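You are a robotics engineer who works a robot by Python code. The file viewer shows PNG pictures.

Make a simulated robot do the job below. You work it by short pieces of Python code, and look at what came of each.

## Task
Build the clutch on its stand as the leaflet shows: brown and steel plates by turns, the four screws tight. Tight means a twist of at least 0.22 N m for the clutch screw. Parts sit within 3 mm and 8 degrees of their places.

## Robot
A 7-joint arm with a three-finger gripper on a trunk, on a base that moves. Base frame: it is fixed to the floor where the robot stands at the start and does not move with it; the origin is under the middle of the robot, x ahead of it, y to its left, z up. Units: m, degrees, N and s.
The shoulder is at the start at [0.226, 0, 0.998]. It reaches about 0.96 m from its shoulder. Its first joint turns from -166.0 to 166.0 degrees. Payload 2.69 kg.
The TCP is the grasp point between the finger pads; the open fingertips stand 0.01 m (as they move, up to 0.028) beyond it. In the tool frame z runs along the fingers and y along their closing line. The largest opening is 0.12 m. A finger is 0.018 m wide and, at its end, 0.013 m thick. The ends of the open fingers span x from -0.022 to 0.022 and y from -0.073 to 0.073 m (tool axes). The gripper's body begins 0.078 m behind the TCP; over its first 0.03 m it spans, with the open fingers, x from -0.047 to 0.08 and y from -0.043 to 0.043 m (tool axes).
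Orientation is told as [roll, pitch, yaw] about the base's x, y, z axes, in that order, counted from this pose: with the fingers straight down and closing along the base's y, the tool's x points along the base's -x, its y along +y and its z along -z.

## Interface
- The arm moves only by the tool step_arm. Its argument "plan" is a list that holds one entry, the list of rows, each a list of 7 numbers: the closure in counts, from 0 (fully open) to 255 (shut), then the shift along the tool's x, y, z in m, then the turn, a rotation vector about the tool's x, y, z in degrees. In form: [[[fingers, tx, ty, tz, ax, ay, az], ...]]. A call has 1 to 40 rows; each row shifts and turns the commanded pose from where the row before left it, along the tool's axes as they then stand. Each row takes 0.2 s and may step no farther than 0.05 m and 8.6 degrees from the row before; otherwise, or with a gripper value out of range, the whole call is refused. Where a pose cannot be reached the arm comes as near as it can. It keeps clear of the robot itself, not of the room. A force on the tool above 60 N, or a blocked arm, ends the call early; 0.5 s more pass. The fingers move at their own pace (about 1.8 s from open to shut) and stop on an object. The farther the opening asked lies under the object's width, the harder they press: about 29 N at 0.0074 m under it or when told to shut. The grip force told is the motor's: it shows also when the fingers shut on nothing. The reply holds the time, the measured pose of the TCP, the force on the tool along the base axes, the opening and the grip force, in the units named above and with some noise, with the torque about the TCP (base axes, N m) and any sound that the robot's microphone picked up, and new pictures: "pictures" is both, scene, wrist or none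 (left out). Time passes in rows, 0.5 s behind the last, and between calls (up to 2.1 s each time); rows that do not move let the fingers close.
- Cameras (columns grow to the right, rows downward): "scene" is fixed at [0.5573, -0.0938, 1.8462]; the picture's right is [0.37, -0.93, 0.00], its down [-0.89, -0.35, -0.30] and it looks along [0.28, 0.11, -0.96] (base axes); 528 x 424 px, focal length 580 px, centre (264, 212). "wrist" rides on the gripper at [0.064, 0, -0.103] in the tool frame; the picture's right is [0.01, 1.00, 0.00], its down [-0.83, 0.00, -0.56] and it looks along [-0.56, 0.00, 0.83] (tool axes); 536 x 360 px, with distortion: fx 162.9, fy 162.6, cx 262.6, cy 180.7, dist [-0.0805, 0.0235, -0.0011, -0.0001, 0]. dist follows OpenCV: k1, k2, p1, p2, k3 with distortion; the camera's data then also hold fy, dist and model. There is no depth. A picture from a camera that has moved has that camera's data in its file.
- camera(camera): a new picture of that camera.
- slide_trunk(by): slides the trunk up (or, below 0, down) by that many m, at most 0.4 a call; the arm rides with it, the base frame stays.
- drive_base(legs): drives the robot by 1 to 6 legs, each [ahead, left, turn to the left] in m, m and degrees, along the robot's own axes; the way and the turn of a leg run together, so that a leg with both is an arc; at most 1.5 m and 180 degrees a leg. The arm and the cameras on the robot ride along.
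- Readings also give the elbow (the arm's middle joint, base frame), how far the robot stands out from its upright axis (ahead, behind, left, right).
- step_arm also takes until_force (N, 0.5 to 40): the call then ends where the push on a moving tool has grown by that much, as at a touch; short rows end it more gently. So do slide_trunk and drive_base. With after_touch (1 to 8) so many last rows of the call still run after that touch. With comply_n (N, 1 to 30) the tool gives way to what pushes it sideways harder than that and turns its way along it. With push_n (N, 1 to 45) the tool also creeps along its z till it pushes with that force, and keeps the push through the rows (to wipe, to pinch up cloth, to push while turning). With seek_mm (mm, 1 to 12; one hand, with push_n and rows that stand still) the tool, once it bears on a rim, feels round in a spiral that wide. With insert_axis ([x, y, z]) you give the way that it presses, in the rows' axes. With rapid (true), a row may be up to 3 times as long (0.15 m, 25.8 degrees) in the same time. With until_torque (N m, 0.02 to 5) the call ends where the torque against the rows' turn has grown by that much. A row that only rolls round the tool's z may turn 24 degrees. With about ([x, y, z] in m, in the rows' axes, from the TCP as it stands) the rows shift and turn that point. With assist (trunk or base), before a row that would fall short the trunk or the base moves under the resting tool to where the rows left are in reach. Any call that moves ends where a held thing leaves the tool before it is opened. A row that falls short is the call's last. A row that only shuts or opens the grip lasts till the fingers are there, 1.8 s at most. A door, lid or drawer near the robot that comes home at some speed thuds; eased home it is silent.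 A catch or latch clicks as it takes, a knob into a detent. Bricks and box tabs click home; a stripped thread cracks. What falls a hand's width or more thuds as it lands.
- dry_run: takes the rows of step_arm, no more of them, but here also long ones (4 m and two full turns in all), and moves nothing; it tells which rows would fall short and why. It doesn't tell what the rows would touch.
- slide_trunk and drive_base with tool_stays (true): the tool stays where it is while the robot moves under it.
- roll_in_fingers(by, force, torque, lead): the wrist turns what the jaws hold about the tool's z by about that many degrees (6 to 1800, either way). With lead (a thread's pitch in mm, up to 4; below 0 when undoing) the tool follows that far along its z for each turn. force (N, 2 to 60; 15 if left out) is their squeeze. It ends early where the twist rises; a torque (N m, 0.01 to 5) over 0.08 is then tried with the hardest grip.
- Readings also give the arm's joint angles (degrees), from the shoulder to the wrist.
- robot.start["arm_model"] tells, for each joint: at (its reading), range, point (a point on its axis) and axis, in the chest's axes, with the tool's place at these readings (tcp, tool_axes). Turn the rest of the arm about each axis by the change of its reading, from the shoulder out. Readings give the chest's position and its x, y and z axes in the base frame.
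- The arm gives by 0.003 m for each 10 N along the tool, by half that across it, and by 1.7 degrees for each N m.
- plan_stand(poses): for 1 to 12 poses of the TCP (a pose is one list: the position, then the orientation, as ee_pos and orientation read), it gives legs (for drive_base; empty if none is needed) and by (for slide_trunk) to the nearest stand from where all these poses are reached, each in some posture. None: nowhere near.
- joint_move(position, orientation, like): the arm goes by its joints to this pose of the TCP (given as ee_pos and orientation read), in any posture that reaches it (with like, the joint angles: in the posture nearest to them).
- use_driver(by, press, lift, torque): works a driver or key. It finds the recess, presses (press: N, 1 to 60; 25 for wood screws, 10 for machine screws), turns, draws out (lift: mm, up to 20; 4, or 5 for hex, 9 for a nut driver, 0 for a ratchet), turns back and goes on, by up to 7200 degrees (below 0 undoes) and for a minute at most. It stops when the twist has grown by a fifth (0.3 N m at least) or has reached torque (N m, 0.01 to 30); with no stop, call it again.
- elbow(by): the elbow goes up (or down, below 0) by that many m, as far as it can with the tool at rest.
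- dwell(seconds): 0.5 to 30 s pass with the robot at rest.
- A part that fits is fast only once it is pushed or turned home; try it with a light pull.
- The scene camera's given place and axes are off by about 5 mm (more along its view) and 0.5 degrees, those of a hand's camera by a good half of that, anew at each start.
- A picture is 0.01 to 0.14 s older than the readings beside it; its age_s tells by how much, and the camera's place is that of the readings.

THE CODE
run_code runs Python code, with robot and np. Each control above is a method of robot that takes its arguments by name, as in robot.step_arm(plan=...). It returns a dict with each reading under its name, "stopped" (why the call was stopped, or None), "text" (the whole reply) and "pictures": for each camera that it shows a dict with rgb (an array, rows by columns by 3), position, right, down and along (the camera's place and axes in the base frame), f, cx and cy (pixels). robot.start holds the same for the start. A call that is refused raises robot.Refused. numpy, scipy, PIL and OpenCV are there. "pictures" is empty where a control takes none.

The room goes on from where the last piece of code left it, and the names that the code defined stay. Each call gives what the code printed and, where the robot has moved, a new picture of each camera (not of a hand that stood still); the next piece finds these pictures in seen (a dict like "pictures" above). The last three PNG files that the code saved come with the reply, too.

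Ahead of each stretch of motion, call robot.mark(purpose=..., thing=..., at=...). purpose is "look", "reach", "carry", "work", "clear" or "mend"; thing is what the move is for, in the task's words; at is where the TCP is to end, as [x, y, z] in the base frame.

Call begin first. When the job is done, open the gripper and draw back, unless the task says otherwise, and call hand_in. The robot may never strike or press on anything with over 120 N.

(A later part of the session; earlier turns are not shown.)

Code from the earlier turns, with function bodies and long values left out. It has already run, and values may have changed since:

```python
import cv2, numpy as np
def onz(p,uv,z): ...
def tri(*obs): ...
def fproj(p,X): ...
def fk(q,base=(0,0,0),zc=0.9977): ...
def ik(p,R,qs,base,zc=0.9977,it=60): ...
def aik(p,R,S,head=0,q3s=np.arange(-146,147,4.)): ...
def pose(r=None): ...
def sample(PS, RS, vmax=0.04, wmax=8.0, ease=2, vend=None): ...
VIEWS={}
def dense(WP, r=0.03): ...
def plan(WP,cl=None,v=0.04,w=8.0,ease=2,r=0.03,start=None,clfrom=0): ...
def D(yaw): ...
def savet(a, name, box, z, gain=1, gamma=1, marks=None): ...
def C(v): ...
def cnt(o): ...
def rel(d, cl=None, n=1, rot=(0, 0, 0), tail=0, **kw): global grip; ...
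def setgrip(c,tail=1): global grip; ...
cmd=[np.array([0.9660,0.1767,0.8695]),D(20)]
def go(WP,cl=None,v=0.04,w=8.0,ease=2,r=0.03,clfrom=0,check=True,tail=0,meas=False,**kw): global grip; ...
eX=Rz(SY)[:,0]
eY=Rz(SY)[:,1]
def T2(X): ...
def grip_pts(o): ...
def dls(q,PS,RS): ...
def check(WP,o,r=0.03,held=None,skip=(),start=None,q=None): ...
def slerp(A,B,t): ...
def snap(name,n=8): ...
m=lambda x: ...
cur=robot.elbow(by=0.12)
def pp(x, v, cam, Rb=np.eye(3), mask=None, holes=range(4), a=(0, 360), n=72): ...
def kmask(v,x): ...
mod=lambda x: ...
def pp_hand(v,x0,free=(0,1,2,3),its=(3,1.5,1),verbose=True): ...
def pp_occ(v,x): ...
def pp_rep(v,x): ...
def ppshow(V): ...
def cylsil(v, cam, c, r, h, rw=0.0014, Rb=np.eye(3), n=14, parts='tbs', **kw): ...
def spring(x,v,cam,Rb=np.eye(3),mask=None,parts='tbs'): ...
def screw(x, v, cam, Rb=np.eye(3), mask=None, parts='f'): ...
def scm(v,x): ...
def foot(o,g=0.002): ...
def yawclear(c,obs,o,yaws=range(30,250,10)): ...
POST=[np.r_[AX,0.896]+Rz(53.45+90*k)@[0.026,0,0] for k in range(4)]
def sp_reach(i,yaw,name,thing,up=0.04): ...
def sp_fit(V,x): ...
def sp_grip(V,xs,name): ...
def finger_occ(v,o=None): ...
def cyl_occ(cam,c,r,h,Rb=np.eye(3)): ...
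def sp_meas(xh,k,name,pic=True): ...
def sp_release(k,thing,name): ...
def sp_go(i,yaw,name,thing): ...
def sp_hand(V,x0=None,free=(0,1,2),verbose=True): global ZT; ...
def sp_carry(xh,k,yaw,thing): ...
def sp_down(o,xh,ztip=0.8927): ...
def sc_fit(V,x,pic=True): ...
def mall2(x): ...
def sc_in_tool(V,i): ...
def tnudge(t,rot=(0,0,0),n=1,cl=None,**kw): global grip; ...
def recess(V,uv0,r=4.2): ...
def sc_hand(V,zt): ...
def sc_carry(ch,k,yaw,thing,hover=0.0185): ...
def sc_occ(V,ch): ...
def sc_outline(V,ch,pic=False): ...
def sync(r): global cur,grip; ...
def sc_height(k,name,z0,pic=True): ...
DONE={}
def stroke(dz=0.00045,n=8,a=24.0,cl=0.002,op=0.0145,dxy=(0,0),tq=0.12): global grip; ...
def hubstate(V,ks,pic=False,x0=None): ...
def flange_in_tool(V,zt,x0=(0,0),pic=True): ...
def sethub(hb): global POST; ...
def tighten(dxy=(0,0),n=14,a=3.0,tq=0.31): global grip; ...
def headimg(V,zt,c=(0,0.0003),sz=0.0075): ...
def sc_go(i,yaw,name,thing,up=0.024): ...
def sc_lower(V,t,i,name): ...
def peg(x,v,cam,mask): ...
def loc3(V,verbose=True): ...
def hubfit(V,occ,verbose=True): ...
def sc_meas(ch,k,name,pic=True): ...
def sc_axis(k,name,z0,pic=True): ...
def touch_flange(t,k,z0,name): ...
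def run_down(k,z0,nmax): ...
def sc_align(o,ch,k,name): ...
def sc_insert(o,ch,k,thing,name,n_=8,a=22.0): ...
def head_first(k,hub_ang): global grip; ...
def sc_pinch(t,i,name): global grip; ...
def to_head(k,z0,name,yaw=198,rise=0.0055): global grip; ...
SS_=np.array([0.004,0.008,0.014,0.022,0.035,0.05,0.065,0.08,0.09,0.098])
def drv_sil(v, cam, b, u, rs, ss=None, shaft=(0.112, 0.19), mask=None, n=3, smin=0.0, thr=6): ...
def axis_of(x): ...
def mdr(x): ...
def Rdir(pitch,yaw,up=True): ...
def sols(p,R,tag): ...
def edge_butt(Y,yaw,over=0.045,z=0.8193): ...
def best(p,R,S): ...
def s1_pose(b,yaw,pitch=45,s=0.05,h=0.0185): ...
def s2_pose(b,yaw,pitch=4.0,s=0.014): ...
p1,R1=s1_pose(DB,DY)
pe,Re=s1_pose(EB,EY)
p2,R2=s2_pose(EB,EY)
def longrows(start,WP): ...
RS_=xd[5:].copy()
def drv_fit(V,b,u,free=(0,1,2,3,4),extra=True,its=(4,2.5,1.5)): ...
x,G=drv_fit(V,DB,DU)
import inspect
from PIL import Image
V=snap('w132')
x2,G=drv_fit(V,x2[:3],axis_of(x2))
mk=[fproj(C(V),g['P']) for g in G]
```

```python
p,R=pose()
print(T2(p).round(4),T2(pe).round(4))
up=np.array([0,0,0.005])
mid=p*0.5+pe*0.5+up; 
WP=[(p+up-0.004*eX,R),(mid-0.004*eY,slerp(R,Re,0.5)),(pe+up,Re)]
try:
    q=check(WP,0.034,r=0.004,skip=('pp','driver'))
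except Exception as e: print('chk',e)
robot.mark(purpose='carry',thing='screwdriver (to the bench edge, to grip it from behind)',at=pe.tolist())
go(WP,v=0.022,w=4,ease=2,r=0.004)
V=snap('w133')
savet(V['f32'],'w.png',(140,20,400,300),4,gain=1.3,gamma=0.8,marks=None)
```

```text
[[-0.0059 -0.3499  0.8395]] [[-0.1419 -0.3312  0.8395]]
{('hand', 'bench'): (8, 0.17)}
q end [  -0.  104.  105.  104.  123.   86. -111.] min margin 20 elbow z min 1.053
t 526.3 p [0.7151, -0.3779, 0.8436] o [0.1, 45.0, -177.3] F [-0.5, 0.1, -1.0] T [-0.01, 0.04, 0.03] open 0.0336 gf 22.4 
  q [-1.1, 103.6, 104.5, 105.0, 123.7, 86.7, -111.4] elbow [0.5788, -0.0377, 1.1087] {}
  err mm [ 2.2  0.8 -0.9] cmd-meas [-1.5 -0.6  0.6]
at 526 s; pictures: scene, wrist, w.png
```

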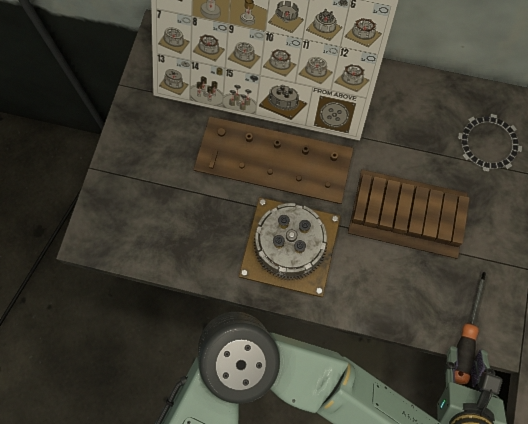

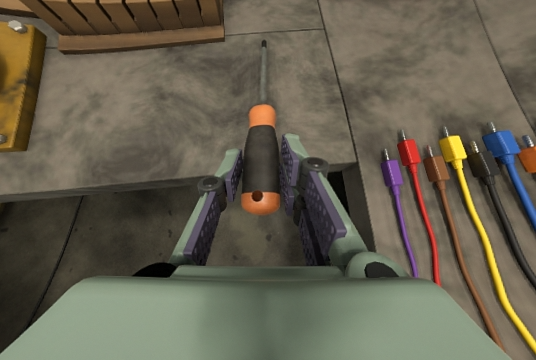

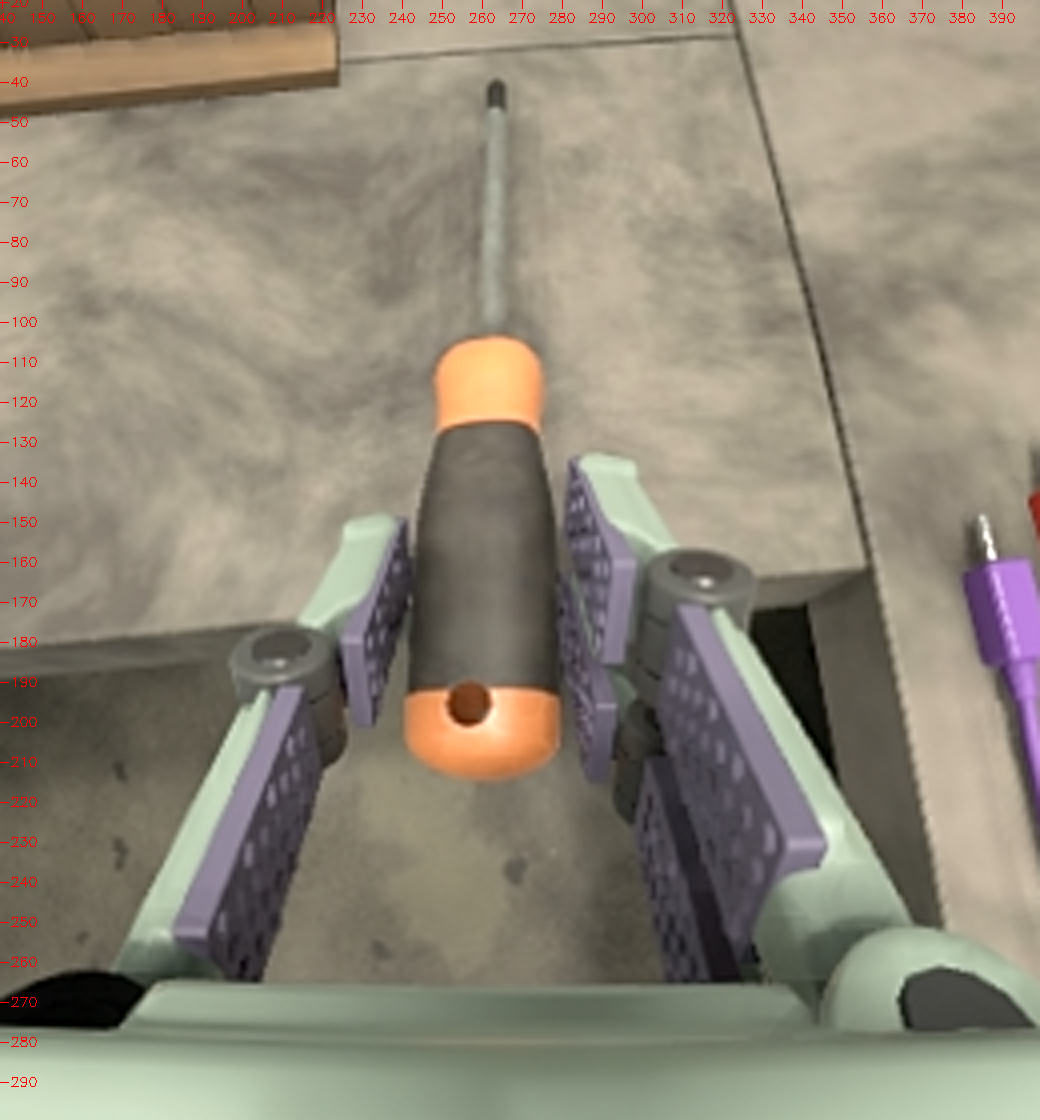

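```python
c=C(V)
for uv in [(150,181),(180,178.5),(205,176),(335,163),(355,161.5)]:
    print(uv,T2(onz(c,uv,0.801)).round(4))
p,R=pose()
Vg=VIEWS['w132'];pg,Rg=Vg['ee']
bt=Rg.T@(x2[:3]-pg);ut=Rg.T@axis_of(x2)
x3,G=drv_fit(V,p+R@bt,R@ut)
print(T2(p+R@bt))
print([ (round(a,3),round(b,4)) for a,b in zip(SS_,RS_)])
```

```text
(150, 181) [[-0.1251 -0.2165  0.801 ]]
(180, 178.5) [[-0.1256 -0.2487  0.801 ]]
(205, 176) [[-0.1255 -0.2747  0.801 ]]
(335, 163) [[-0.1246 -0.4088  0.801 ]]
(355, 161.5) [[-0.125  -0.4308  0.801 ]]
fit [ 0.6847 -0.3784  0.8216 -0.1141 -0.0792] n [25, 31] med 0.3 sd [ 0.2346  0.1254  1.2592  1.3975 22.4368]
butt [[-0.1698 -0.3268  0.8216]] head/tilt [-6.54 -4.54]
[[-0.1698 -0.3268  0.8214]]
[(np.float64(0.004), np.float64(0.0113)), (np.float64(0.008), np.float64(0.016)), (np.float64(0.014), np.float64(0.0168)), (np.float64(0.022), np.float64(0.0169)), (np.float64(0.035), np.float64(0.0167)), (np.float64(0.05), np.float64(0.0167)), (np.float64(0.065), np.float64(0.0158)), (np.float64(0.08), np.float64(0.0123)), (np.float64(0.09), np.float64(0.0129)), (np.float64(0.098), np.float64(0.0138))]
at 526 s; pictures: none, as the robot has not moved
```

```python
rel((0,0,-0.0045),n=3,until_force=2.5,tail=2)
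V=snap('w134')
p,R=pose();x3,G=drv_fit(V,p+R@bt,R@ut)
```

```text
t 527.5 p [0.715, -0.3787, 0.8398] o [0.1, 45.0, -177.3] F [1.0, 0.0, -0.2] T [0.01, 0.05, -0.02] open 0.0336 gf 23.0 
  q [-1.0, 103.3, 104.9, 105.0, 124.1, 86.6, -111.7] elbow [0.5795, -0.0413, 1.1088] {'mean force': [0.05, -0.03, 0.11]}
fit [ 0.6845 -0.3793  0.8177 -0.11   -0.0702] n [23, 31] med 0.29 sd [ 0.2211  0.1328  0.9155  1.4867 12.903 ]
butt [[-0.1701 -0.3277  0.8177]] head/tilt [-6.3  -4.02]
at 528 s; pictures: scene, wrist
```

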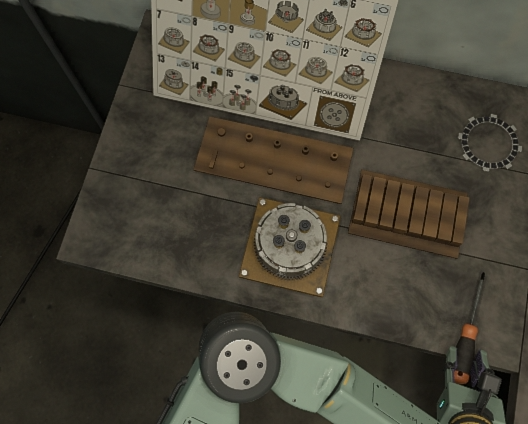

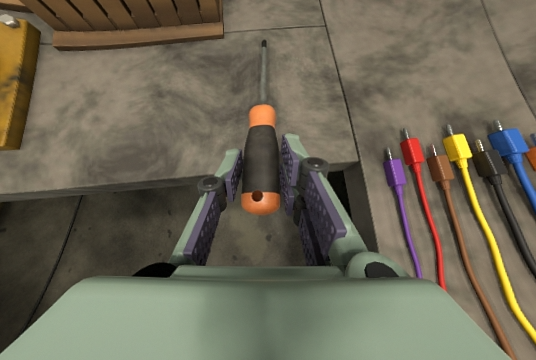

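```python
robot.mark(purpose='reach',thing='screwdriver (grip from behind)',at=p2.tolist())
setgrip(cnt(0.047),tail=2)
V=snap('w135')
x4,G=drv_fit(V,x3[:3],axis_of(x3))
mk=[fproj(C(V),g['P']) for g in G]
savet(V['f32'],'w.png',(140,20,400,300),4,gain=1.3,gamma=0.8,marks=mk)
```

```text
t 528.5 p [0.715, -0.3787, 0.8398] o [0.1, 45.0, -177.3] F [0.2, 0.1, -0.5] T [0.02, 0.01, 0.02] open 0.0476 gf 0.1 
  q [-1.0, 103.2, 104.9, 105.0, 124.1, 86.6, -111.7] elbow [0.5795, -0.0413, 1.1088] {'mean force': [0.17, -0.31, 0.11]}
fit [ 0.6845 -0.3792  0.8165 -0.1121 -0.0718] n [37, 40] med 0.31 sd [0.2489 0.1129 0.7144 1.5128 9.7239]
butt [[-0.1701 -0.3275  0.8165]] head/tilt [-6.42 -4.11]
at 529 s; pictures: scene, wrist, w.png
```

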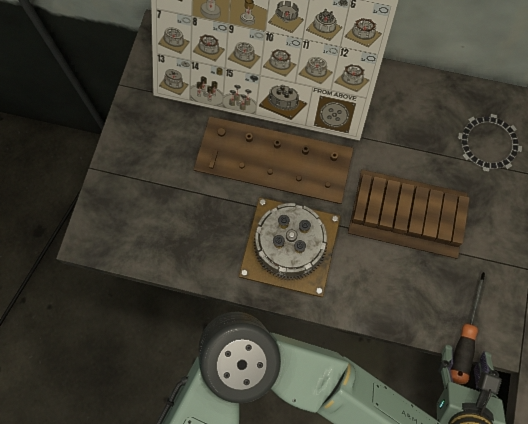

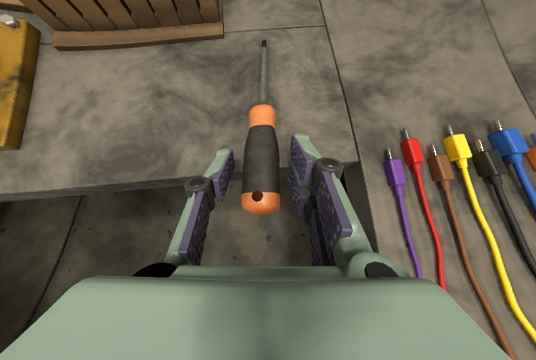

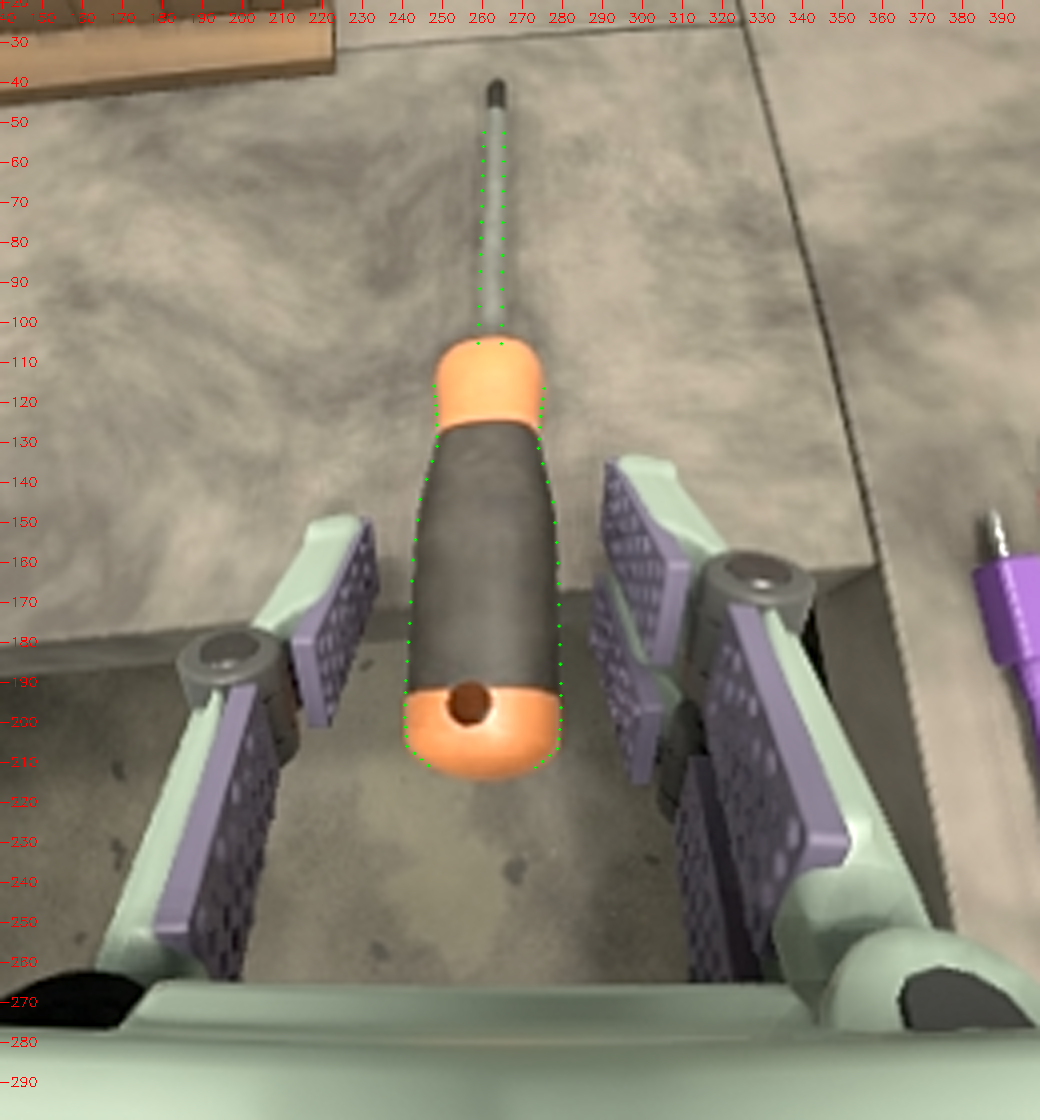

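```python
b=x4[:3].copy();b[2]=0.8195;u=axis_of(x4);yw=np.degrees(np.arctan2(u[1],u[0]));print(yw)
def tp(s,pitch,dz=0):
    R=Rdir(pitch,yw);return (b+u*s+[0,0,dz]-R[:,2]*0.0283,R)
WP=[tp(0.040,38,0.003),tp(0.038,22,0.002),tp(0.0385,4.0)]
for w in WP: print(T2(w[0]).round(4))
q=check(WP,0.048,r=0.004,skip=('pp','driver'))
print(robot.dry_run(plan=[plan(WP,None,0.012,6,1,0.004,start=(cmd[0],cmd[1]))])['text'])
```

```text
2.0135191005112523
[[-0.1526 -0.3295  0.8371]]
[[-0.1585 -0.3288  0.8294]]
[[-0.16   -0.3286  0.8187]]
{('hand', 'bench'): (-32, 0.91)}
q end [  16.   99.  130.  106.  158.  110. -136.] min margin 5 elbow z min 1.031
every row is in reach
at 529 s; pictures: scene, wrist
```

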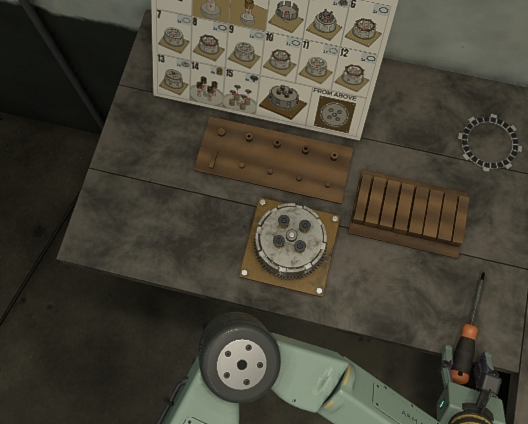

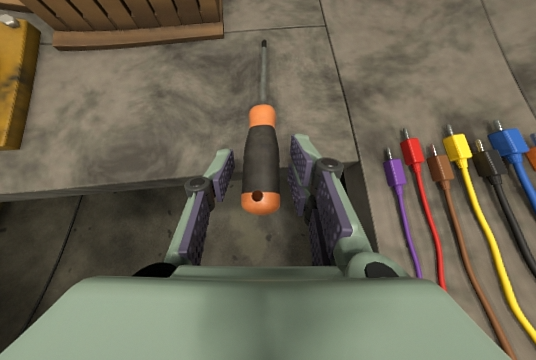

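```python
PS,RS=sample(*dense([pose()]+WP,0.004),0.004,2,0);Gp=grip_pts(0.048);mn=9
for p_,R_ in zip(PS,RS):
    P=T2(p_+Gp@R_.T);d=np.hypot(np.maximum(-0.125-P[:,0],0),np.maximum(P[:,2]-0.801,0));mn=min(mn,d.min())
print('min clearance to bench',mn)
if mn>0.002:
    go(WP,v=0.012,w=6,ease=1,r=0.004,until_force=8)
    V=snap('w136')
    x5,G=drv_fit(V,b,u)
    mk=[fproj(C(V),g['P']) for g in G]
    savet(V['f32'],'w.png',(140,20,400,300),4,gain=1.3,gamma=0.8,marks=mk)
```

```text
min clearance to bench 0.007794202253674079
t 530.7 p [0.6942, -0.3789, 0.8192] o [-2.9, 86.0, 179.0] F [1.4, -0.2, -0.6] T [0.01, 0.0, -0.03] open 0.0476 gf 0.0 
  q [17.0, 100.9, 132.0, 107.0, 154.9, 109.6, -138.6] elbow [0.5612, -0.1433, 1.0824] {}
  err mm [-0.5 -0.1  0.5] cmd-meas [ 0.5  0.1 -0.5]
fit [ 0.6847 -0.3787  0.8165 -0.1221 -0.0437] n [26, 35] med 0.37 sd [ 0.6892  0.1385  0.8015  2.0856 10.7549]
butt [[-0.1698 -0.3271  0.8165]] head/tilt [-6.99 -2.5 ]
at 531 s; pictures: scene, wrist, w.png
```

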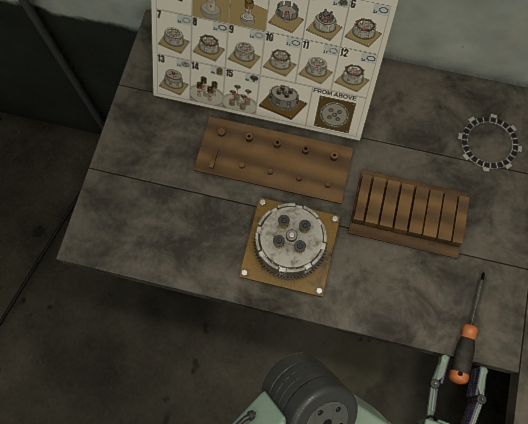

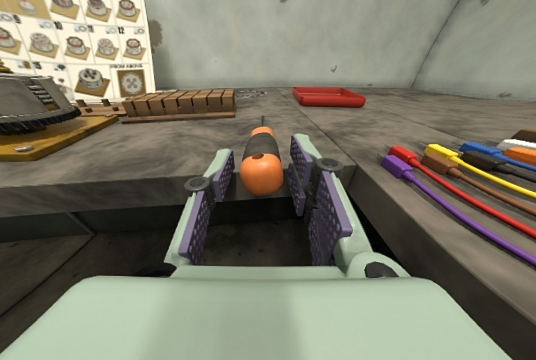

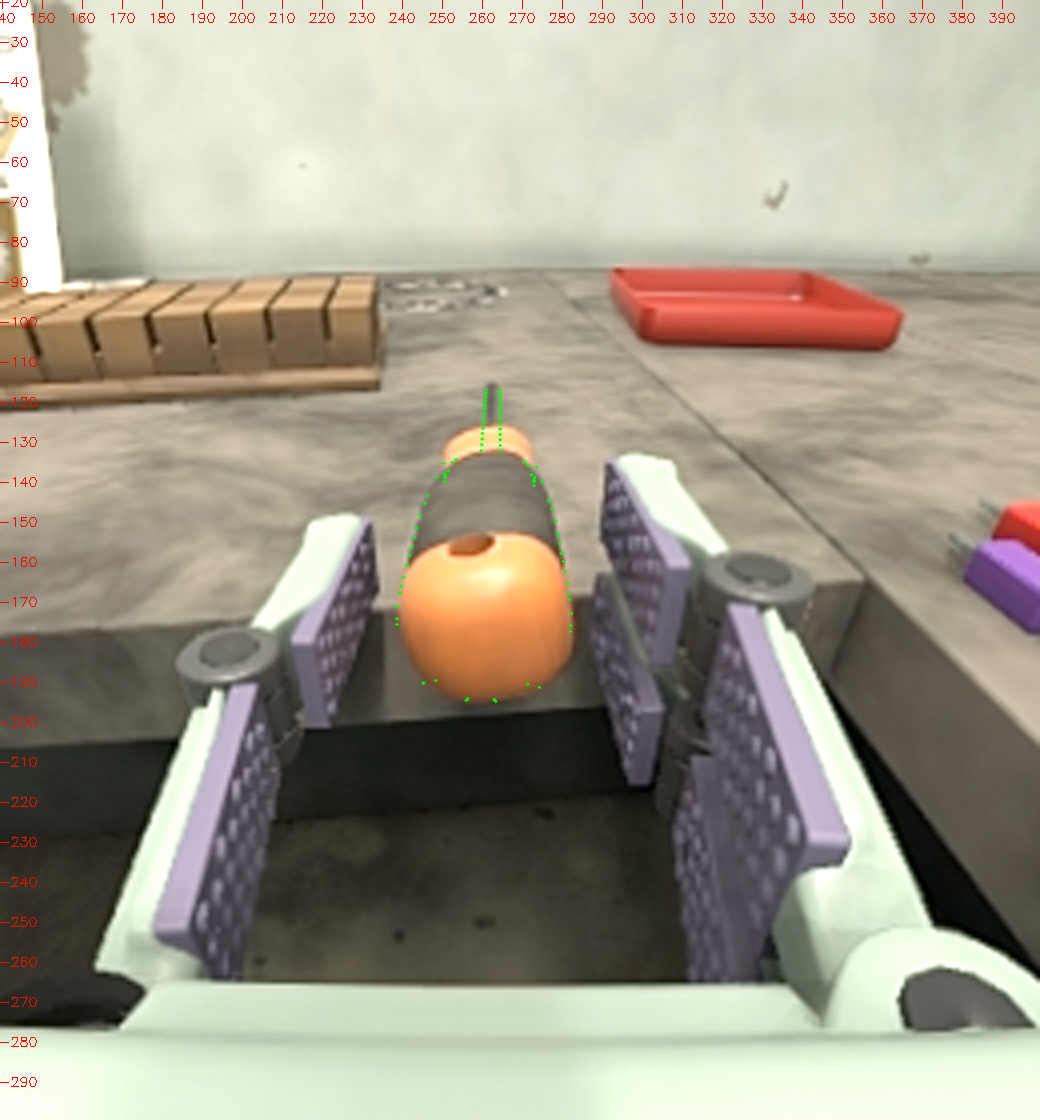

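```python
A=VIEWS['w135'];B=VIEWS['w136']
a=savet(A['f32'],None,(235,170,290,222),10,gain=1.3,gamma=0.8)
b_=savet(B['f32'],None,(232,145,287,197),10,gain=1.2,gamma=0.8)
a2=savet(A['f32'],None,(235,25,290,77),10,gain=1.3,gamma=0.8)
b2=savet(B['f32'],None,(232,100,287,152),10,gain=1.5,gamma=0.8)
Image.fromarray(np.vstack([np.hstack([a,b_]),np.hstack([a2,b2])])).save('w.png')
```

```text
at 531 s; pictures: w.png
```

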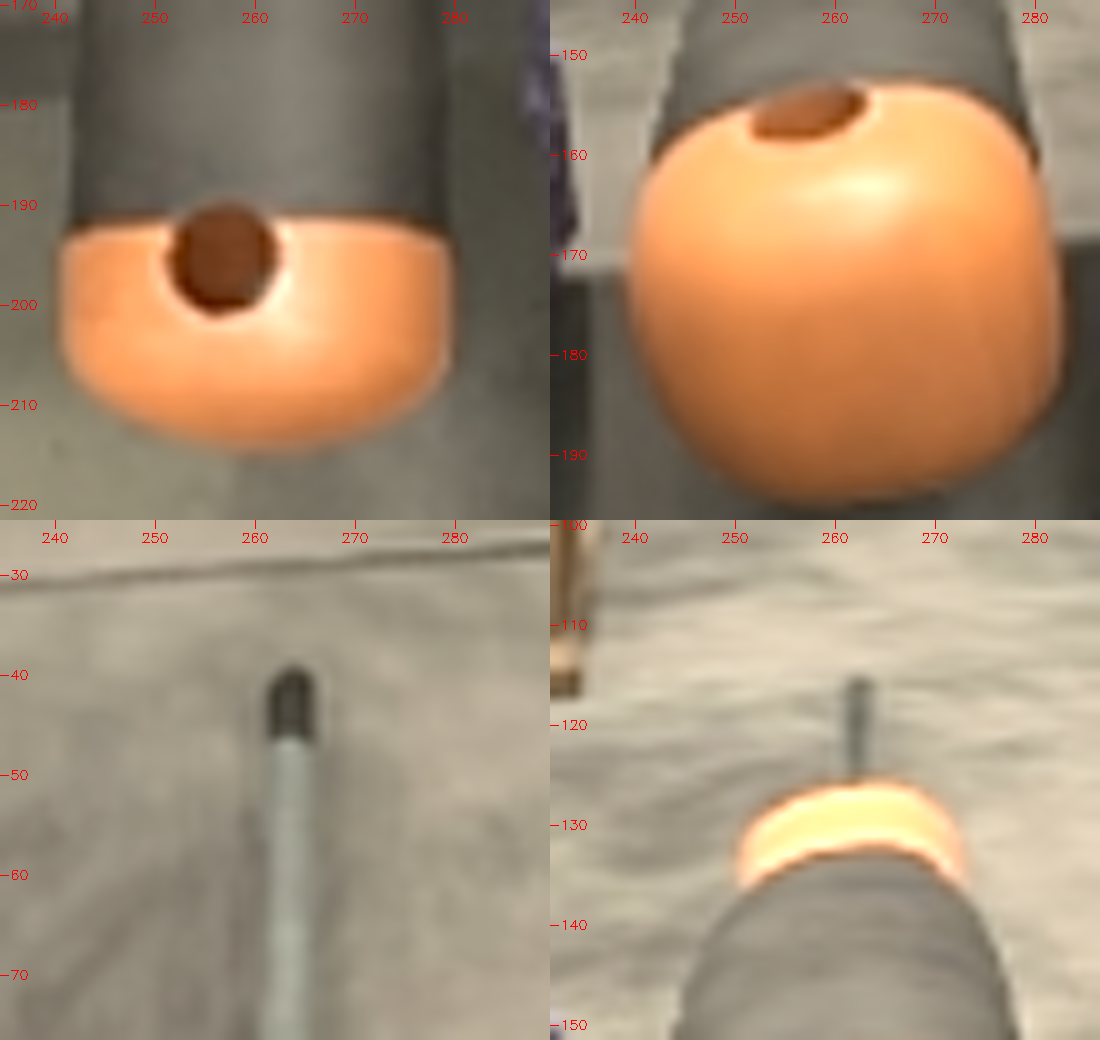

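```python
cA,cB=C(A),C(B)
H_,e=tri((cA,(256.8,195.3)),(cB,(257.3,155.7)));print('hole',T2(H_).round(4),np.round(e,2))
Tp,e=tri((cA,(263.9,39.3)),(cB,(262.4,115.6)));print('tip',T2(Tp).round(4),np.round(e,2))
K,e=tri((cA,(262.5,124.6)),(cB,(263.0,132.3)));print('grip/collar top',T2(K).round(4),np.round(e,2))
p,R=pose()
for nm,X in(('hole',H_),('tip',Tp),('K',K)): print(nm,(R.T@(X-p)).round(4))
print('butt fit',(R.T@(x5[:3]-p)).round(4),(R.T@axis_of(x5)).round(4))
for uv in [(150,178),(180,176.5),(235,171.7),(285,168.7),(354,164.7)]:
    print(uv,T2(onz(cB,uv,0.801)).round(4))
```

```text
hole [[-0.1539 -0.3268  0.8314]] [[-0.06  0.  ]
 [ 0.07  0.  ]]
tip [[ 0.0357 -0.3513  0.8059]] [[-0.07 -0.  ]
 [ 0.05  0.  ]]
grip/collar top [[-0.0903 -0.3377  0.8241]] [[ 0.35  0.01]
 [-0.29 -0.  ]]
hole [ 0.0126 -0.0027  0.0054]
tip [0.0005 0.0003 0.1979]
K [0.0098 0.001  0.0702]
butt fit [-0.0033 -0.0005 -0.0092] [0.0264 0.0079 0.9996]
(150, 178) [[-0.1289 -0.2273  0.801 ]]
(180, 176.5) [[-0.1297 -0.2557  0.801 ]]
(235, 171.7) [[-0.1278 -0.307   0.801 ]]
(285, 168.7) [[-0.1281 -0.3554  0.801 ]]
(354, 164.7) [[-0.1284 -0.4288  0.801 ]]
at 531 s; pictures: none, as the robot has not moved
```

```python
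tnudge((-0.0027,-0.0004,0.0042),rot=(-0.25,1.1,0),n=2,until_force=5)
V=snap('w137');p,R=pose()
for nm,X in(('hole',H_),('tip',Tp),('K',K)): print(nm,(R.T@(X-p)).round(4))
x6,G=drv_fit(V,x5[:3],axis_of(x5));print('butt fit',(R.T@(x6[:3]-p)).round(4),(R.T@axis_of(x6)).round(4))
P=T2(p+grip_pts(0.034)@R.T);print('clear',np.hypot(np.maximum(-0.125-P[:,0],0),np.maximum(P[:,2]-0.801,0)).min())
savet(V['f32'],'w.png',(190,90,340,240),7,gain=1.3,gamma=0.8,marks=[fproj(C(V),np.array([H_,Tp,K]))])
```

```text
t 531.6 p [0.6986, -0.3775, 0.8164] o [-2.1, 86.8, 179.7] F [-0.2, -0.3, 0.2] T [0.01, 0.0, 0.01] open 0.0476 gf 0.0 
  q [17.2, 100.4, 132.8, 106.1, 155.9, 109.7, -139.0] elbow [0.5592, -0.1417, 1.0794] {}
hole [ 0.0151 -0.0014  0.001 ]
tip [0.0003 0.0012 0.1933]
K [0.0114 0.0022 0.0657]
fit [ 0.6855 -0.378   0.8156 -0.1183 -0.027 ] n [28, 34] med 0.21 sd [0.5442 0.1222 0.5667 1.2874 8.587 ]
butt [[-0.1689 -0.3265  0.8156]] head/tilt [-6.78 -1.55]
butt fit [-0.0015  0.0001 -0.0131] [0.029  0.0024 0.9996]
clear 0.0048968330448130315
at 532 s; pictures: scene, wrist, w.png
```

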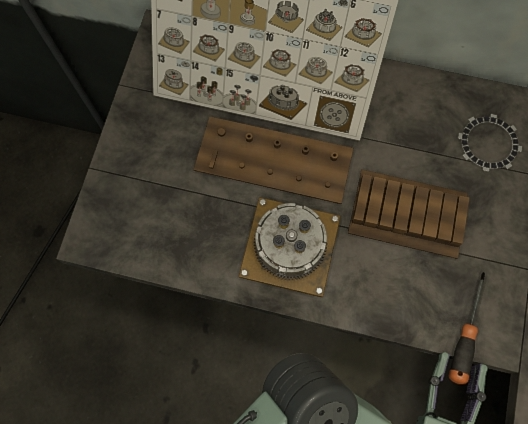

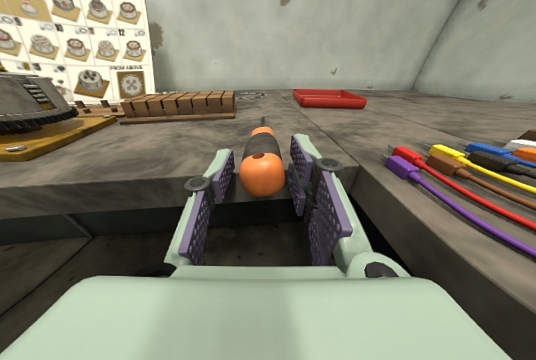

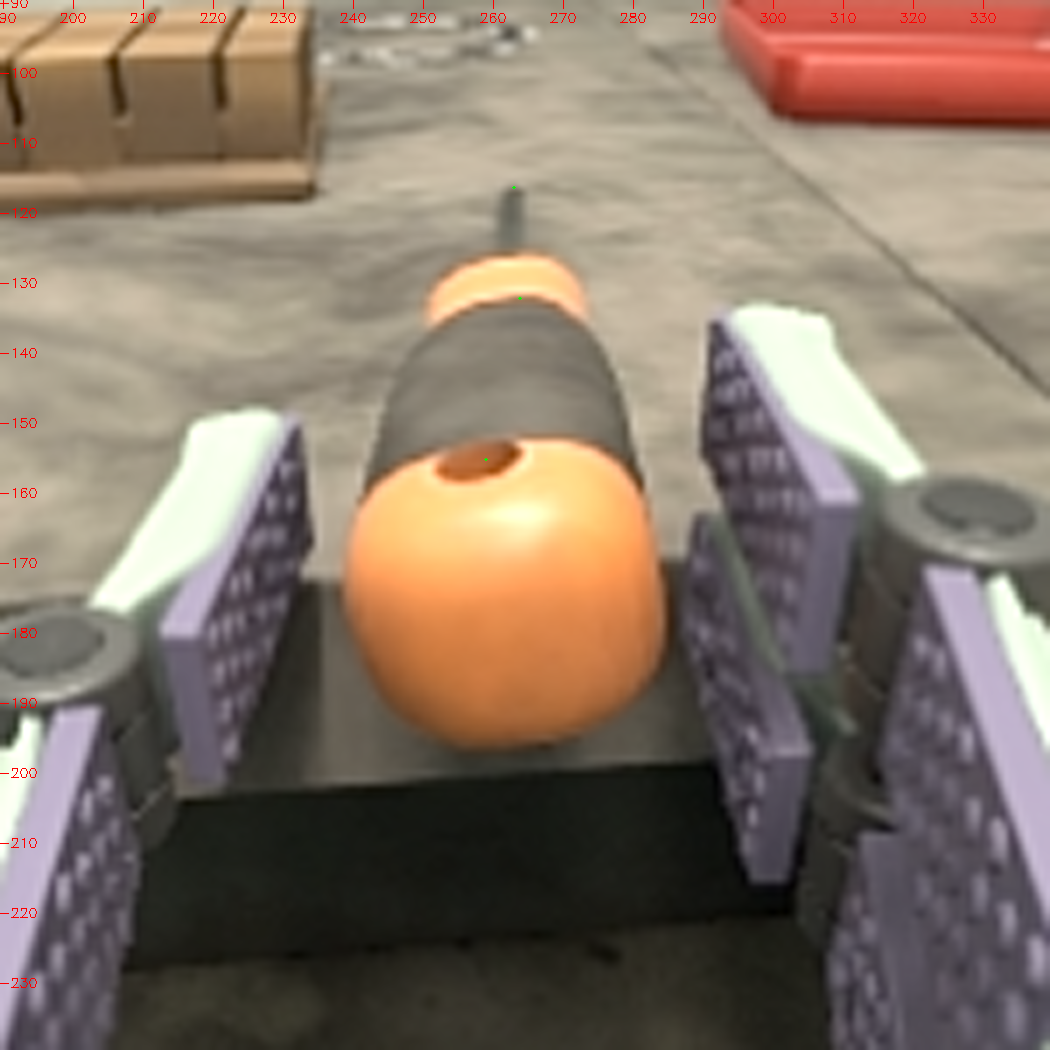

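```python
setgrip(255,tail=2)
V=snap('w138');p,R=pose()
savet(V['f32'],'w.png',(190,90,340,240),7,gain=1.3,gamma=0.8,marks=[fproj(C(V),np.array([H_,Tp,K,p+R[:,2]*0.1933]))])
```

```text
t 532.5 p [0.6987, -0.3774, 0.8166] o [-1.9, 87.0, 179.9] F [0.1, 0.3, -0.1] T [-0.01, 0.0, -0.04] open 0.0329 gf 28.6 
  q [17.2, 100.4, 132.8, 106.1, 156.0, 109.7, -139.0] elbow [0.5592, -0.1417, 1.0794] {'mean force': [-0.09, -0.16, 0.34]}
at 533 s; pictures: scene, wrist, w.png
```

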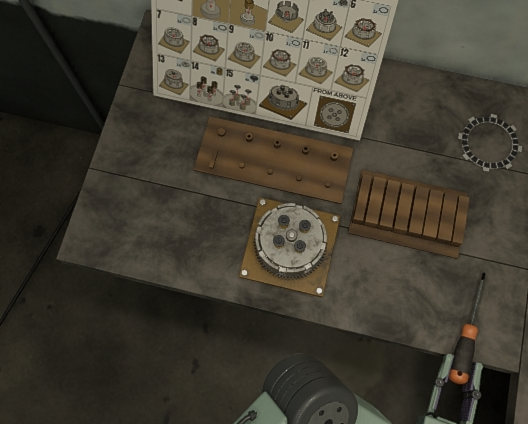

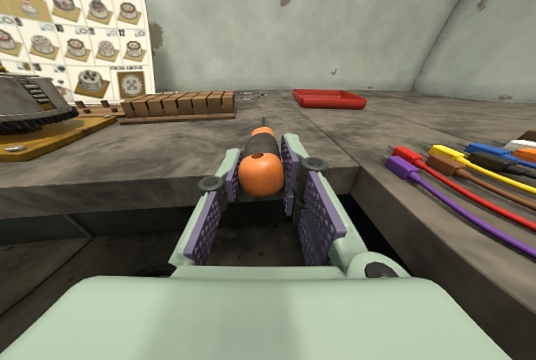

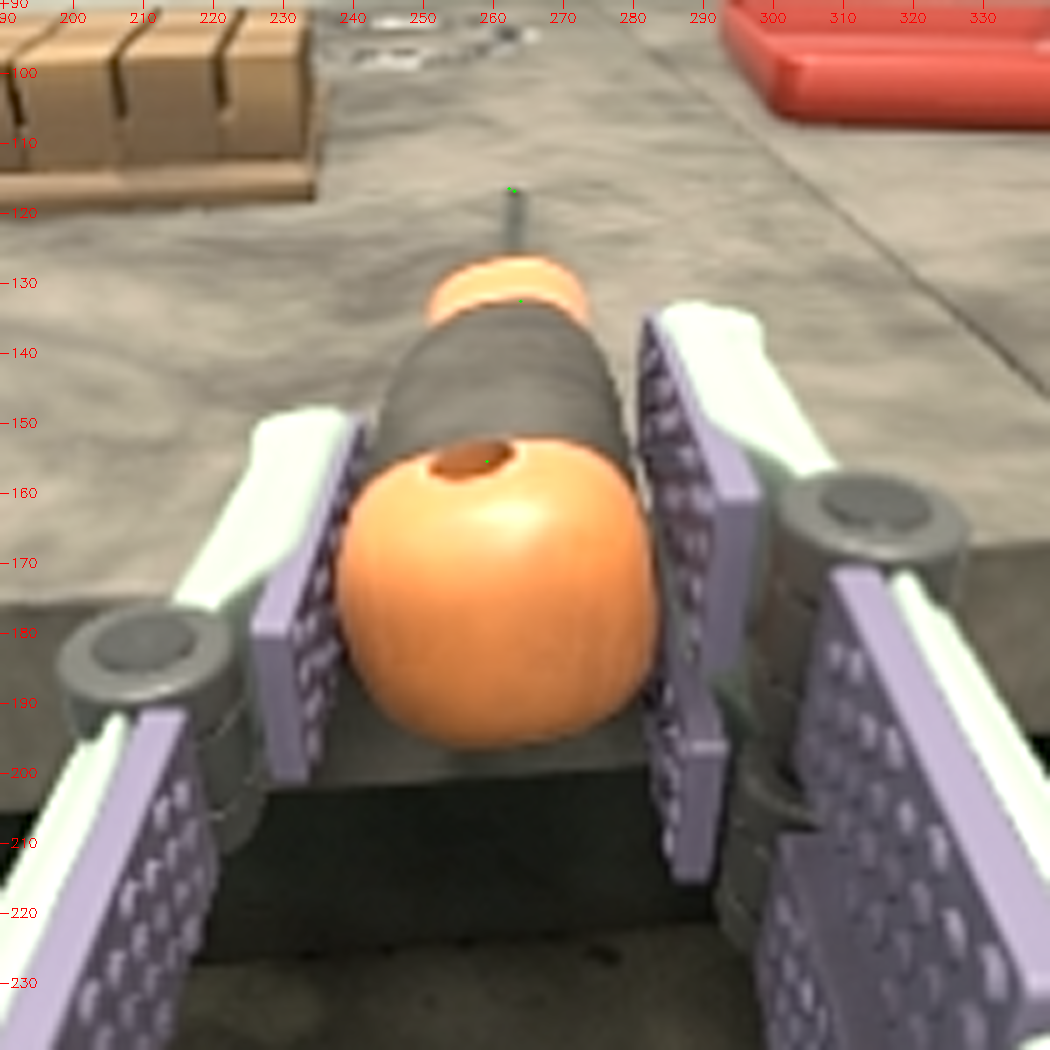

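```python
PG2,RG2=pose();TIP=np.array([-0.0017,0.0012,0.1957])
print([ (j.get('range'),j.get('at')) for j in robot.start['arm_model']['joints']] if 'joints' in robot.start['arm_model'] else robot.start['arm_model'].keys())
print(POST,DONE)
held=np.array([[0,0,z] for z in np.linspace(0.1,0.196,8)])
def over(k,h,yaw,P=None):
    R=D(yaw);P=POST[k] if P is None else P
    return (np.r_[P[:2],0.9015+h]-R@TIP,R)
for yaw in (188,170,150):
    WP=[(PG2+[0,0,0.06],RG2),(np.array([0.72,-0.25,1.08]),Rdir(45,yw+(yaw-188)/2)),over(3,0.03,yaw)]
    q=check(WP,0.033,r=0.05,held=held,skip=('pp','driver'))
    print(robot.dry_run(plan=[longrows(pose(),WP)])['text'][:400])
```

```text
dict_keys(['at', 'range', 'point', 'axis', 'slides', 'tcp', 'tool_axes'])
[array([ 0.8209, -0.0103,  0.896 ]), array([ 0.7844, -0.0142,  0.896 ]), array([ 0.7883, -0.0508,  0.896 ]), array([ 0.8249, -0.0468,  0.896 ])] {0: 0.8975, 2: 0.8975, 1: 0.8977, 3: 0.8977}
{('hand', 'bench'): (-25, 0.0), ('held', 'bench'): (17, 0.0), ('held', 'posts'): (27, 0.96)}
q end [-24. 117.  81.  48.  74. 114. -38.] min margin 0 elbow z min 1.047
every row is in reach
{('hand', 'bench'): (-25, 0.0), ('held', 'bench'): (17, 0.0), ('held', 'posts'): (27, 0.96)}
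q end [-23. 118.  83.  48.  73. 113. -20.] min margin 0 elbow z min 1.047
every row is in reach
{('hand', 'bench'): (-25, 0.0), ('held', 'bench'): (17, 0.0), ('held', 'posts'): (28, 0.95)}
q end [-23. 119.  85.  48.  71. 112.   1.] min margin 0 elbow z min 1.047
every row is in reach
at 533 s; pictures: scene, wrist
```

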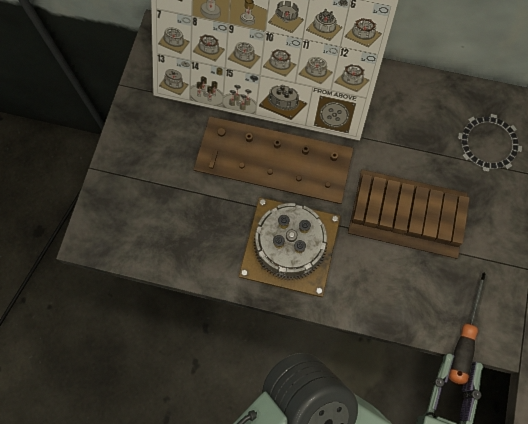

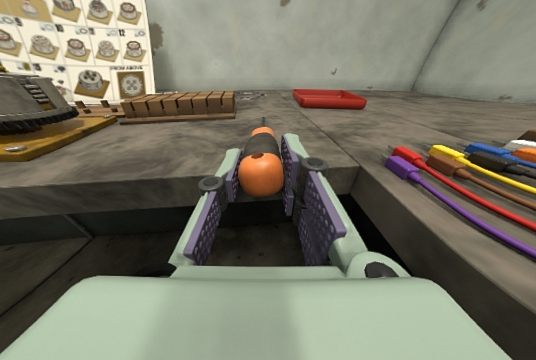

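```python
am=robot.start['arm_model'];print(am['range'])
print(np.abs(Rdir(90,8)-D(188)).max())
for yaw in (188,170):
    WP=[(PG2+[0,0,0.06],RG2),(np.array([0.72,-0.25,1.08]),Rdir(45,(yaw-180+2)/2)),over(3,0.03,yaw)]
    q=check(WP,0.033,r=0.05,held=held,skip=('pp','driver'))
    print(robot.dry_run(plan=[longrows(pose(),WP)])['text'][:400])
    rows=plan(WP,None,0.04,7,2,0.05);print(len(rows),robot.dry_run(plan=[rows[:40]])['text'][:300])
    PS,RS=sample(*dense([pose()]+WP,0.05),0.03,7,0)
    Q=dls(np.array(cur['joint angles']),PS,RS)
    for p_,R_,q_ in list(zip(PS,RS,Q))[::2]: print(p_.round(3),'tip',T2(p_+R_@TIP).round(3),q_.round())
```

```text
[[-164.0, 164.0], [-66.0, 124.0], [-147.0, 147.0], [2.0, 147.0], [-164.0, 164.0], [-115.0, 115.0], [-172.0, 172.0]]
1.1102230246251565e-16
{('hand', 'bench'): (-25, 0.0), ('held', 'bench'): (17, 0.0), ('held', 'posts'): (27, 0.96)}
q end [-23. 117.  80.  48.  75. 114. -38.] min margin 0 elbow z min 1.047
every row is in reach
16 every row is in reach
[ 0.699 -0.377  0.846] tip [[ 0.038 -0.352  0.834]] [  16.  104.  131.  108.  154.  109. -137.]
[ 0.701 -0.361  0.902] tip [[ 0.041 -0.334  0.871]] [  10.  112.  123.  114.  147.  105. -133.]
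[ 0.707 -0.33   0.952] tip [[ 0.043 -0.302  0.888]] [  -1.  119.  111.  119.  135.   97. -126.]
[ 0.712 -0.299  1.001] tip [[ 0.039 -0.268  0.906]] [ -13.  124.   98.  120.  121.   89. -115.]
[ 0.717 -0.268  1.05 ] tip [[ 0.029 -0.234  0.926]] [ -23.  124.   85.  115.  108.   88. -101.]
[ 0.734 -0.224  1.084] tip [[ 0.024 -0.189  0.932]] [-30. 123.  77. 107.  94.  88. -86.]
[ 0.76  -0.173  1.098] tip [[ 0.025 -0.14   0.924]] [-34. 120.  75.  96.  85.  92. -73.]
[ 0.787 -0.122  1.11 ] tip [[ 0.024 -0.092  0.922]] [-33. 118.  75.  82.  78.  98. -60.]
[ 0.813 -0.071  1.121] tip [[ 0.02  -0.043  0.926]] [-29. 117.  78.  62.  74. 108. -46.]
{('hand', 'bench'): (-25, 0.0), ('held', 'bench'): (17, 0.0), ('held', 'posts'): (27, 0.96)}
q end [-23. 118.  82.  48.  73. 114. -20.] min margin 0 elbow z min 1.047
every row is in reach
16 every row is in reach
[ 0.699 -0.377  0.846] tip [[ 0.038 -0.352  0.834]] [  16.  104.  131.  108.  154.  109. -137.]
[ 0.701 -0.361  0.902] tip [[ 0.041 -0.338  0.871]] [   9.  112.  123.  115.  148.  104. -133.]
[ 0.707 -0.33   0.952] tip [[ 0.042 -0.311  0.888]] [  -3.  121.  112.  121.  137.   93. -125.]
[ 0.712 -0.299  1.001] tip [[ 0.037 -0.283  0.906]] [ -17.  124.   96.  122.  124.   85. -112.]
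[ 0.717 -0.268  1.05 ] tip [[ 0.027 -0.253  0.926]] [-28. 124.  83. 118. 108.  81. -95.]
[ 0.734 -0.224  1.084] tip [[ 0.021 -0.21   0.932]] [-35. 123.  76. 109.  93.  81. -77.]
[ 0.76  -0.173  1.098] tip [[ 0.023 -0.157  0.924]] [-37. 120.  74.  98.  82.  86. -60.]
[ 0.787 -0.122  1.11 ] tip [[ 0.022 -0.103  0.922]] [-35. 119.  75.  82.  75.  95. -45.]
[ 0.813 -0.071  1.121] tip [[ 0.019 -0.048  0.926]] [-29. 118.  80.  62.  72. 106. -29.]
at 533 s; pictures: scene, wrist
```

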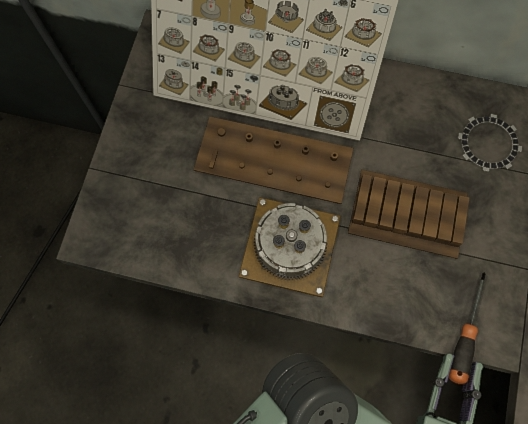

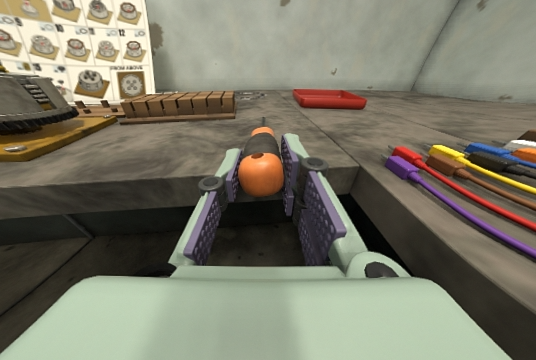

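```python
WP=[(PG2+[0,0,0.06],RG2),(np.array([0.72,-0.25,1.085]),Rdir(45,5)),over(3,0.022,188)]
PS,RS=sample(*dense([pose()]+WP,0.05),0.02,5,0)
q0=dls(np.array(cur['joint angles']),PS,RS)[-1];print(q0.round())
for k in (3,1,2,0):
    for h in (0.012,0.0,-0.004):
        W2=over(k,h,188);PS,RS=sample(*dense([WP[-1],W2],0.01),0.005,3,0)
        print(k,h,dls(q0,PS,RS)[-1].round())
print(cur['robot x, y, heading'],{k:v for k,v in cur.items() if 'stands' in k or 'out' in k or 'trunk' in k})
```

```text
[-24. 116.  80.  50.  75. 113. -39.]
3 0.012 [-34. 111.  59.   2.  45. 115.  83.]
3 0.0 [-34. 110.  59.   2.  44. 115.  83.]
3 -0.004 [-34. 109.  59.   2.  44. 115.  83.]
1 0.012 [-33. 114.  57.   7.  53. 114.  89.]
1 0.0 [-32. 113.  57.   9.  52. 114.  89.]
1 -0.004 [-32. 112.  57.  10.  52. 114.  90.]
2 0.012 [-30. 114.  56.   6.  53. 115.  84.]
2 0.0 [-29. 112.  57.   8.  51. 114.  85.]
2 -0.004 [-29. 112.  57.   8.  51. 114.  85.]
0 0.012 [-37. 111.  59.   2.  46. 115.  86.]
0 0.0 [-37. 110.  59.   2.  46. 115.  86.]
0 -0.004 [-38. 110.  59.   2.  45. 115.  86.]
[-0.0024, -0.0077, 0.1] {"joints allow a turn about the tool's z of": [320.0, -40.0], 'trunk travel left (down, up)': [-0.614, -0.001], 'stands out': [0.729, 0.306, 0.306, 0.426]}
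at 533 s; pictures: none, as the robot has not moved
```

```python
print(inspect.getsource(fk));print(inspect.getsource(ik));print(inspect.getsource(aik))
import types
mine={'A','B','K','P','G','H_','a','b','u','c','e','held','up','mid','am','q0','q','Tp','bt','ut','yw','tp','Gp','mn','a2','b2','b_','cA','cB','TIP','over','W2','Q','s','mk','PS','RS','rows','Vg','pg','Rg','x2','x3','x4','x5','x6','yaw','h','k','nm','X','uv','d','w','n'}
import dis
def gl(code):
    s={i.argval for i in dis.get_instructions(code) if i.opname=='LOAD_GLOBAL'}
    for c_ in code.co_consts:
        if isinstance(c_,types.CodeType): s|=gl(c_)
    return s
for n_,f_ in list(globals().items()):
    if isinstance(f_,types.FunctionType) and f_.__globals__ is globals():
        z_=gl(f_.__code__)&mine
        if z_: print(n_,z_)
```

```text
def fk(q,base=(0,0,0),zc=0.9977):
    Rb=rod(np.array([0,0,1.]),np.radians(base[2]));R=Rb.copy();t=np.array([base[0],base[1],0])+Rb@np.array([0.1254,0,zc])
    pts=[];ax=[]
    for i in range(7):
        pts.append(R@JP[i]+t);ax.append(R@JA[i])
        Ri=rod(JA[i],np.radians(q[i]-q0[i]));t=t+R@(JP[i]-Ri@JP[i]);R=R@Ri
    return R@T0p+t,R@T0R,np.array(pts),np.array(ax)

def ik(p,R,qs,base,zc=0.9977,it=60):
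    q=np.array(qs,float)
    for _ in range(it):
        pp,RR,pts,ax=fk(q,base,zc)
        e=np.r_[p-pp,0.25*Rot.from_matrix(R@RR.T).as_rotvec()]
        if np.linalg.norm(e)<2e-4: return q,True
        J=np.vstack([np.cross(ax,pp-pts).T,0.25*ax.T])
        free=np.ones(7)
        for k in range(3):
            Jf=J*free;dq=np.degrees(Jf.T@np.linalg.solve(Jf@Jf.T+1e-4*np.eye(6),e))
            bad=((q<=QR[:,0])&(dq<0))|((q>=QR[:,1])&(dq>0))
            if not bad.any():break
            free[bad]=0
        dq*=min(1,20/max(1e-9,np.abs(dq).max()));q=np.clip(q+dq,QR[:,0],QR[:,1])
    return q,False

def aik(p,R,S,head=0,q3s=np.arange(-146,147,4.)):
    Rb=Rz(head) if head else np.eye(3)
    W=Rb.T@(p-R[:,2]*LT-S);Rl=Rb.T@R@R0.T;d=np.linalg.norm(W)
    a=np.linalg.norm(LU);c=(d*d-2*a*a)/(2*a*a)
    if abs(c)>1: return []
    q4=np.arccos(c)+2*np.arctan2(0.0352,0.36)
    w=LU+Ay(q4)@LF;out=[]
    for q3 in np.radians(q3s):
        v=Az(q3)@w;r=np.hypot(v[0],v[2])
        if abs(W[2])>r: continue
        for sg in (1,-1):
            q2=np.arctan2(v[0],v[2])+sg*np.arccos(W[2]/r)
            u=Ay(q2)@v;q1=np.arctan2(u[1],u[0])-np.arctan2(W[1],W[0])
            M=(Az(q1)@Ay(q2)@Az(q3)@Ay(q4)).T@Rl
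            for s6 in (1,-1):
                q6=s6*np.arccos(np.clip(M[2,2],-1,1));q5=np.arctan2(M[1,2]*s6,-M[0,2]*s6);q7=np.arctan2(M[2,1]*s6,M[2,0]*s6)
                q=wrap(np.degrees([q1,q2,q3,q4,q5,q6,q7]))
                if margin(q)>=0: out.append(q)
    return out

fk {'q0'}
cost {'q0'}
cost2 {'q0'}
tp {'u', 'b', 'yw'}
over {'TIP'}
at 533 s; pictures: none, as the robot has not moved
```

```python
q0=np.array(robot.start['arm_model']['at'],float)
print('fk check',fk(np.array(cur['joint angles']),cur['robot x, y, heading'],cur['chest position'][2])[0].round(4),pose()[0])
WP=[(PG2+[0,0,0.06],RG2),(np.array([0.72,-0.25,1.085]),Rdir(45,5)),over(3,0.022,188)]
PS,RS=sample(*dense([pose()]+WP,0.05),0.02,5,0)
qe=dls(np.array(cur['joint angles']),PS,RS)[-1];print(qe.round())
for k in (3,1,2,0):
    for h in (0.012,-0.004):
        W2=over(k,h,188);PS,RS=sample(*dense([WP[-1],W2],0.01),0.005,3,0)
        S=np.array([0.226-0.0024,-0.0077,0.9977])
        print(k,h,dls(qe,PS,RS)[-1].round(),'best',best(W2[0],W2[1],S).round(),'base+5cm',best(W2[0],W2[1],S+[0.05,0,0]).round())
```

```text
fk check [ 0.6959 -0.3734  0.8172] [ 0.6987 -0.3774  0.8166]
[-24. 116.  80.  50.  75. 113. -39.]
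3 0.012 [-25. 115.  80.  52.  75. 113. -40.] best [-21. 122.  89.  43.  68. 114. -34.] base+5cm [-33. 122.  80.  62.  64. 112. -45.]
3 -0.004 [-27. 114.  80.  55.  75. 111. -41.] best [-23. 121.  89.  47.  67. 111. -36.] base+5cm [-34. 121.  80.  65.  65. 111. -46.]
1 0.012 [-37. 115.  76.  66.  71. 112. -45.] best [-34. 121.  80.  59.  66. 113. -41.] base+5cm [-43. 122.  74.  74.  62. 112. -48.]
1 -0.004 [-38. 114.  76.  69.  71. 110. -46.] best [-36. 120.  80.  62.  66. 111. -42.] base+5cm [-44. 120.  74.  76.  63. 111. -49.]
2 0.012 [-32. 116.  77.  65.  71. 112. -47.] best [-30. 123.  83.  57.  65. 112. -43.] base+5cm [-38. 121.  74.  72.  63. 113. -52.]
2 -0.004 [-33. 114.  77.  67.  71. 110. -48.] best [-31. 120.  80.  61.  67. 112. -45.] base+5cm [-39. 120.  74.  75.  64. 111. -53.]
0 0.012 [-30. 115.  79.  54.  74. 113. -38.] best [-26. 122.  89.  45.  66. 113. -32.] base+5cm [-38. 123.  80.  64.  63. 112. -42.]
0 -0.004 [-31. 114.  79.  57.  74. 111. -39.] best [-28. 120.  86.  49.  68. 112. -34.] base+5cm [-38. 119.  77.  66.  67. 112. -44.]
at 533 s; pictures: none, as the robot has not moved
```

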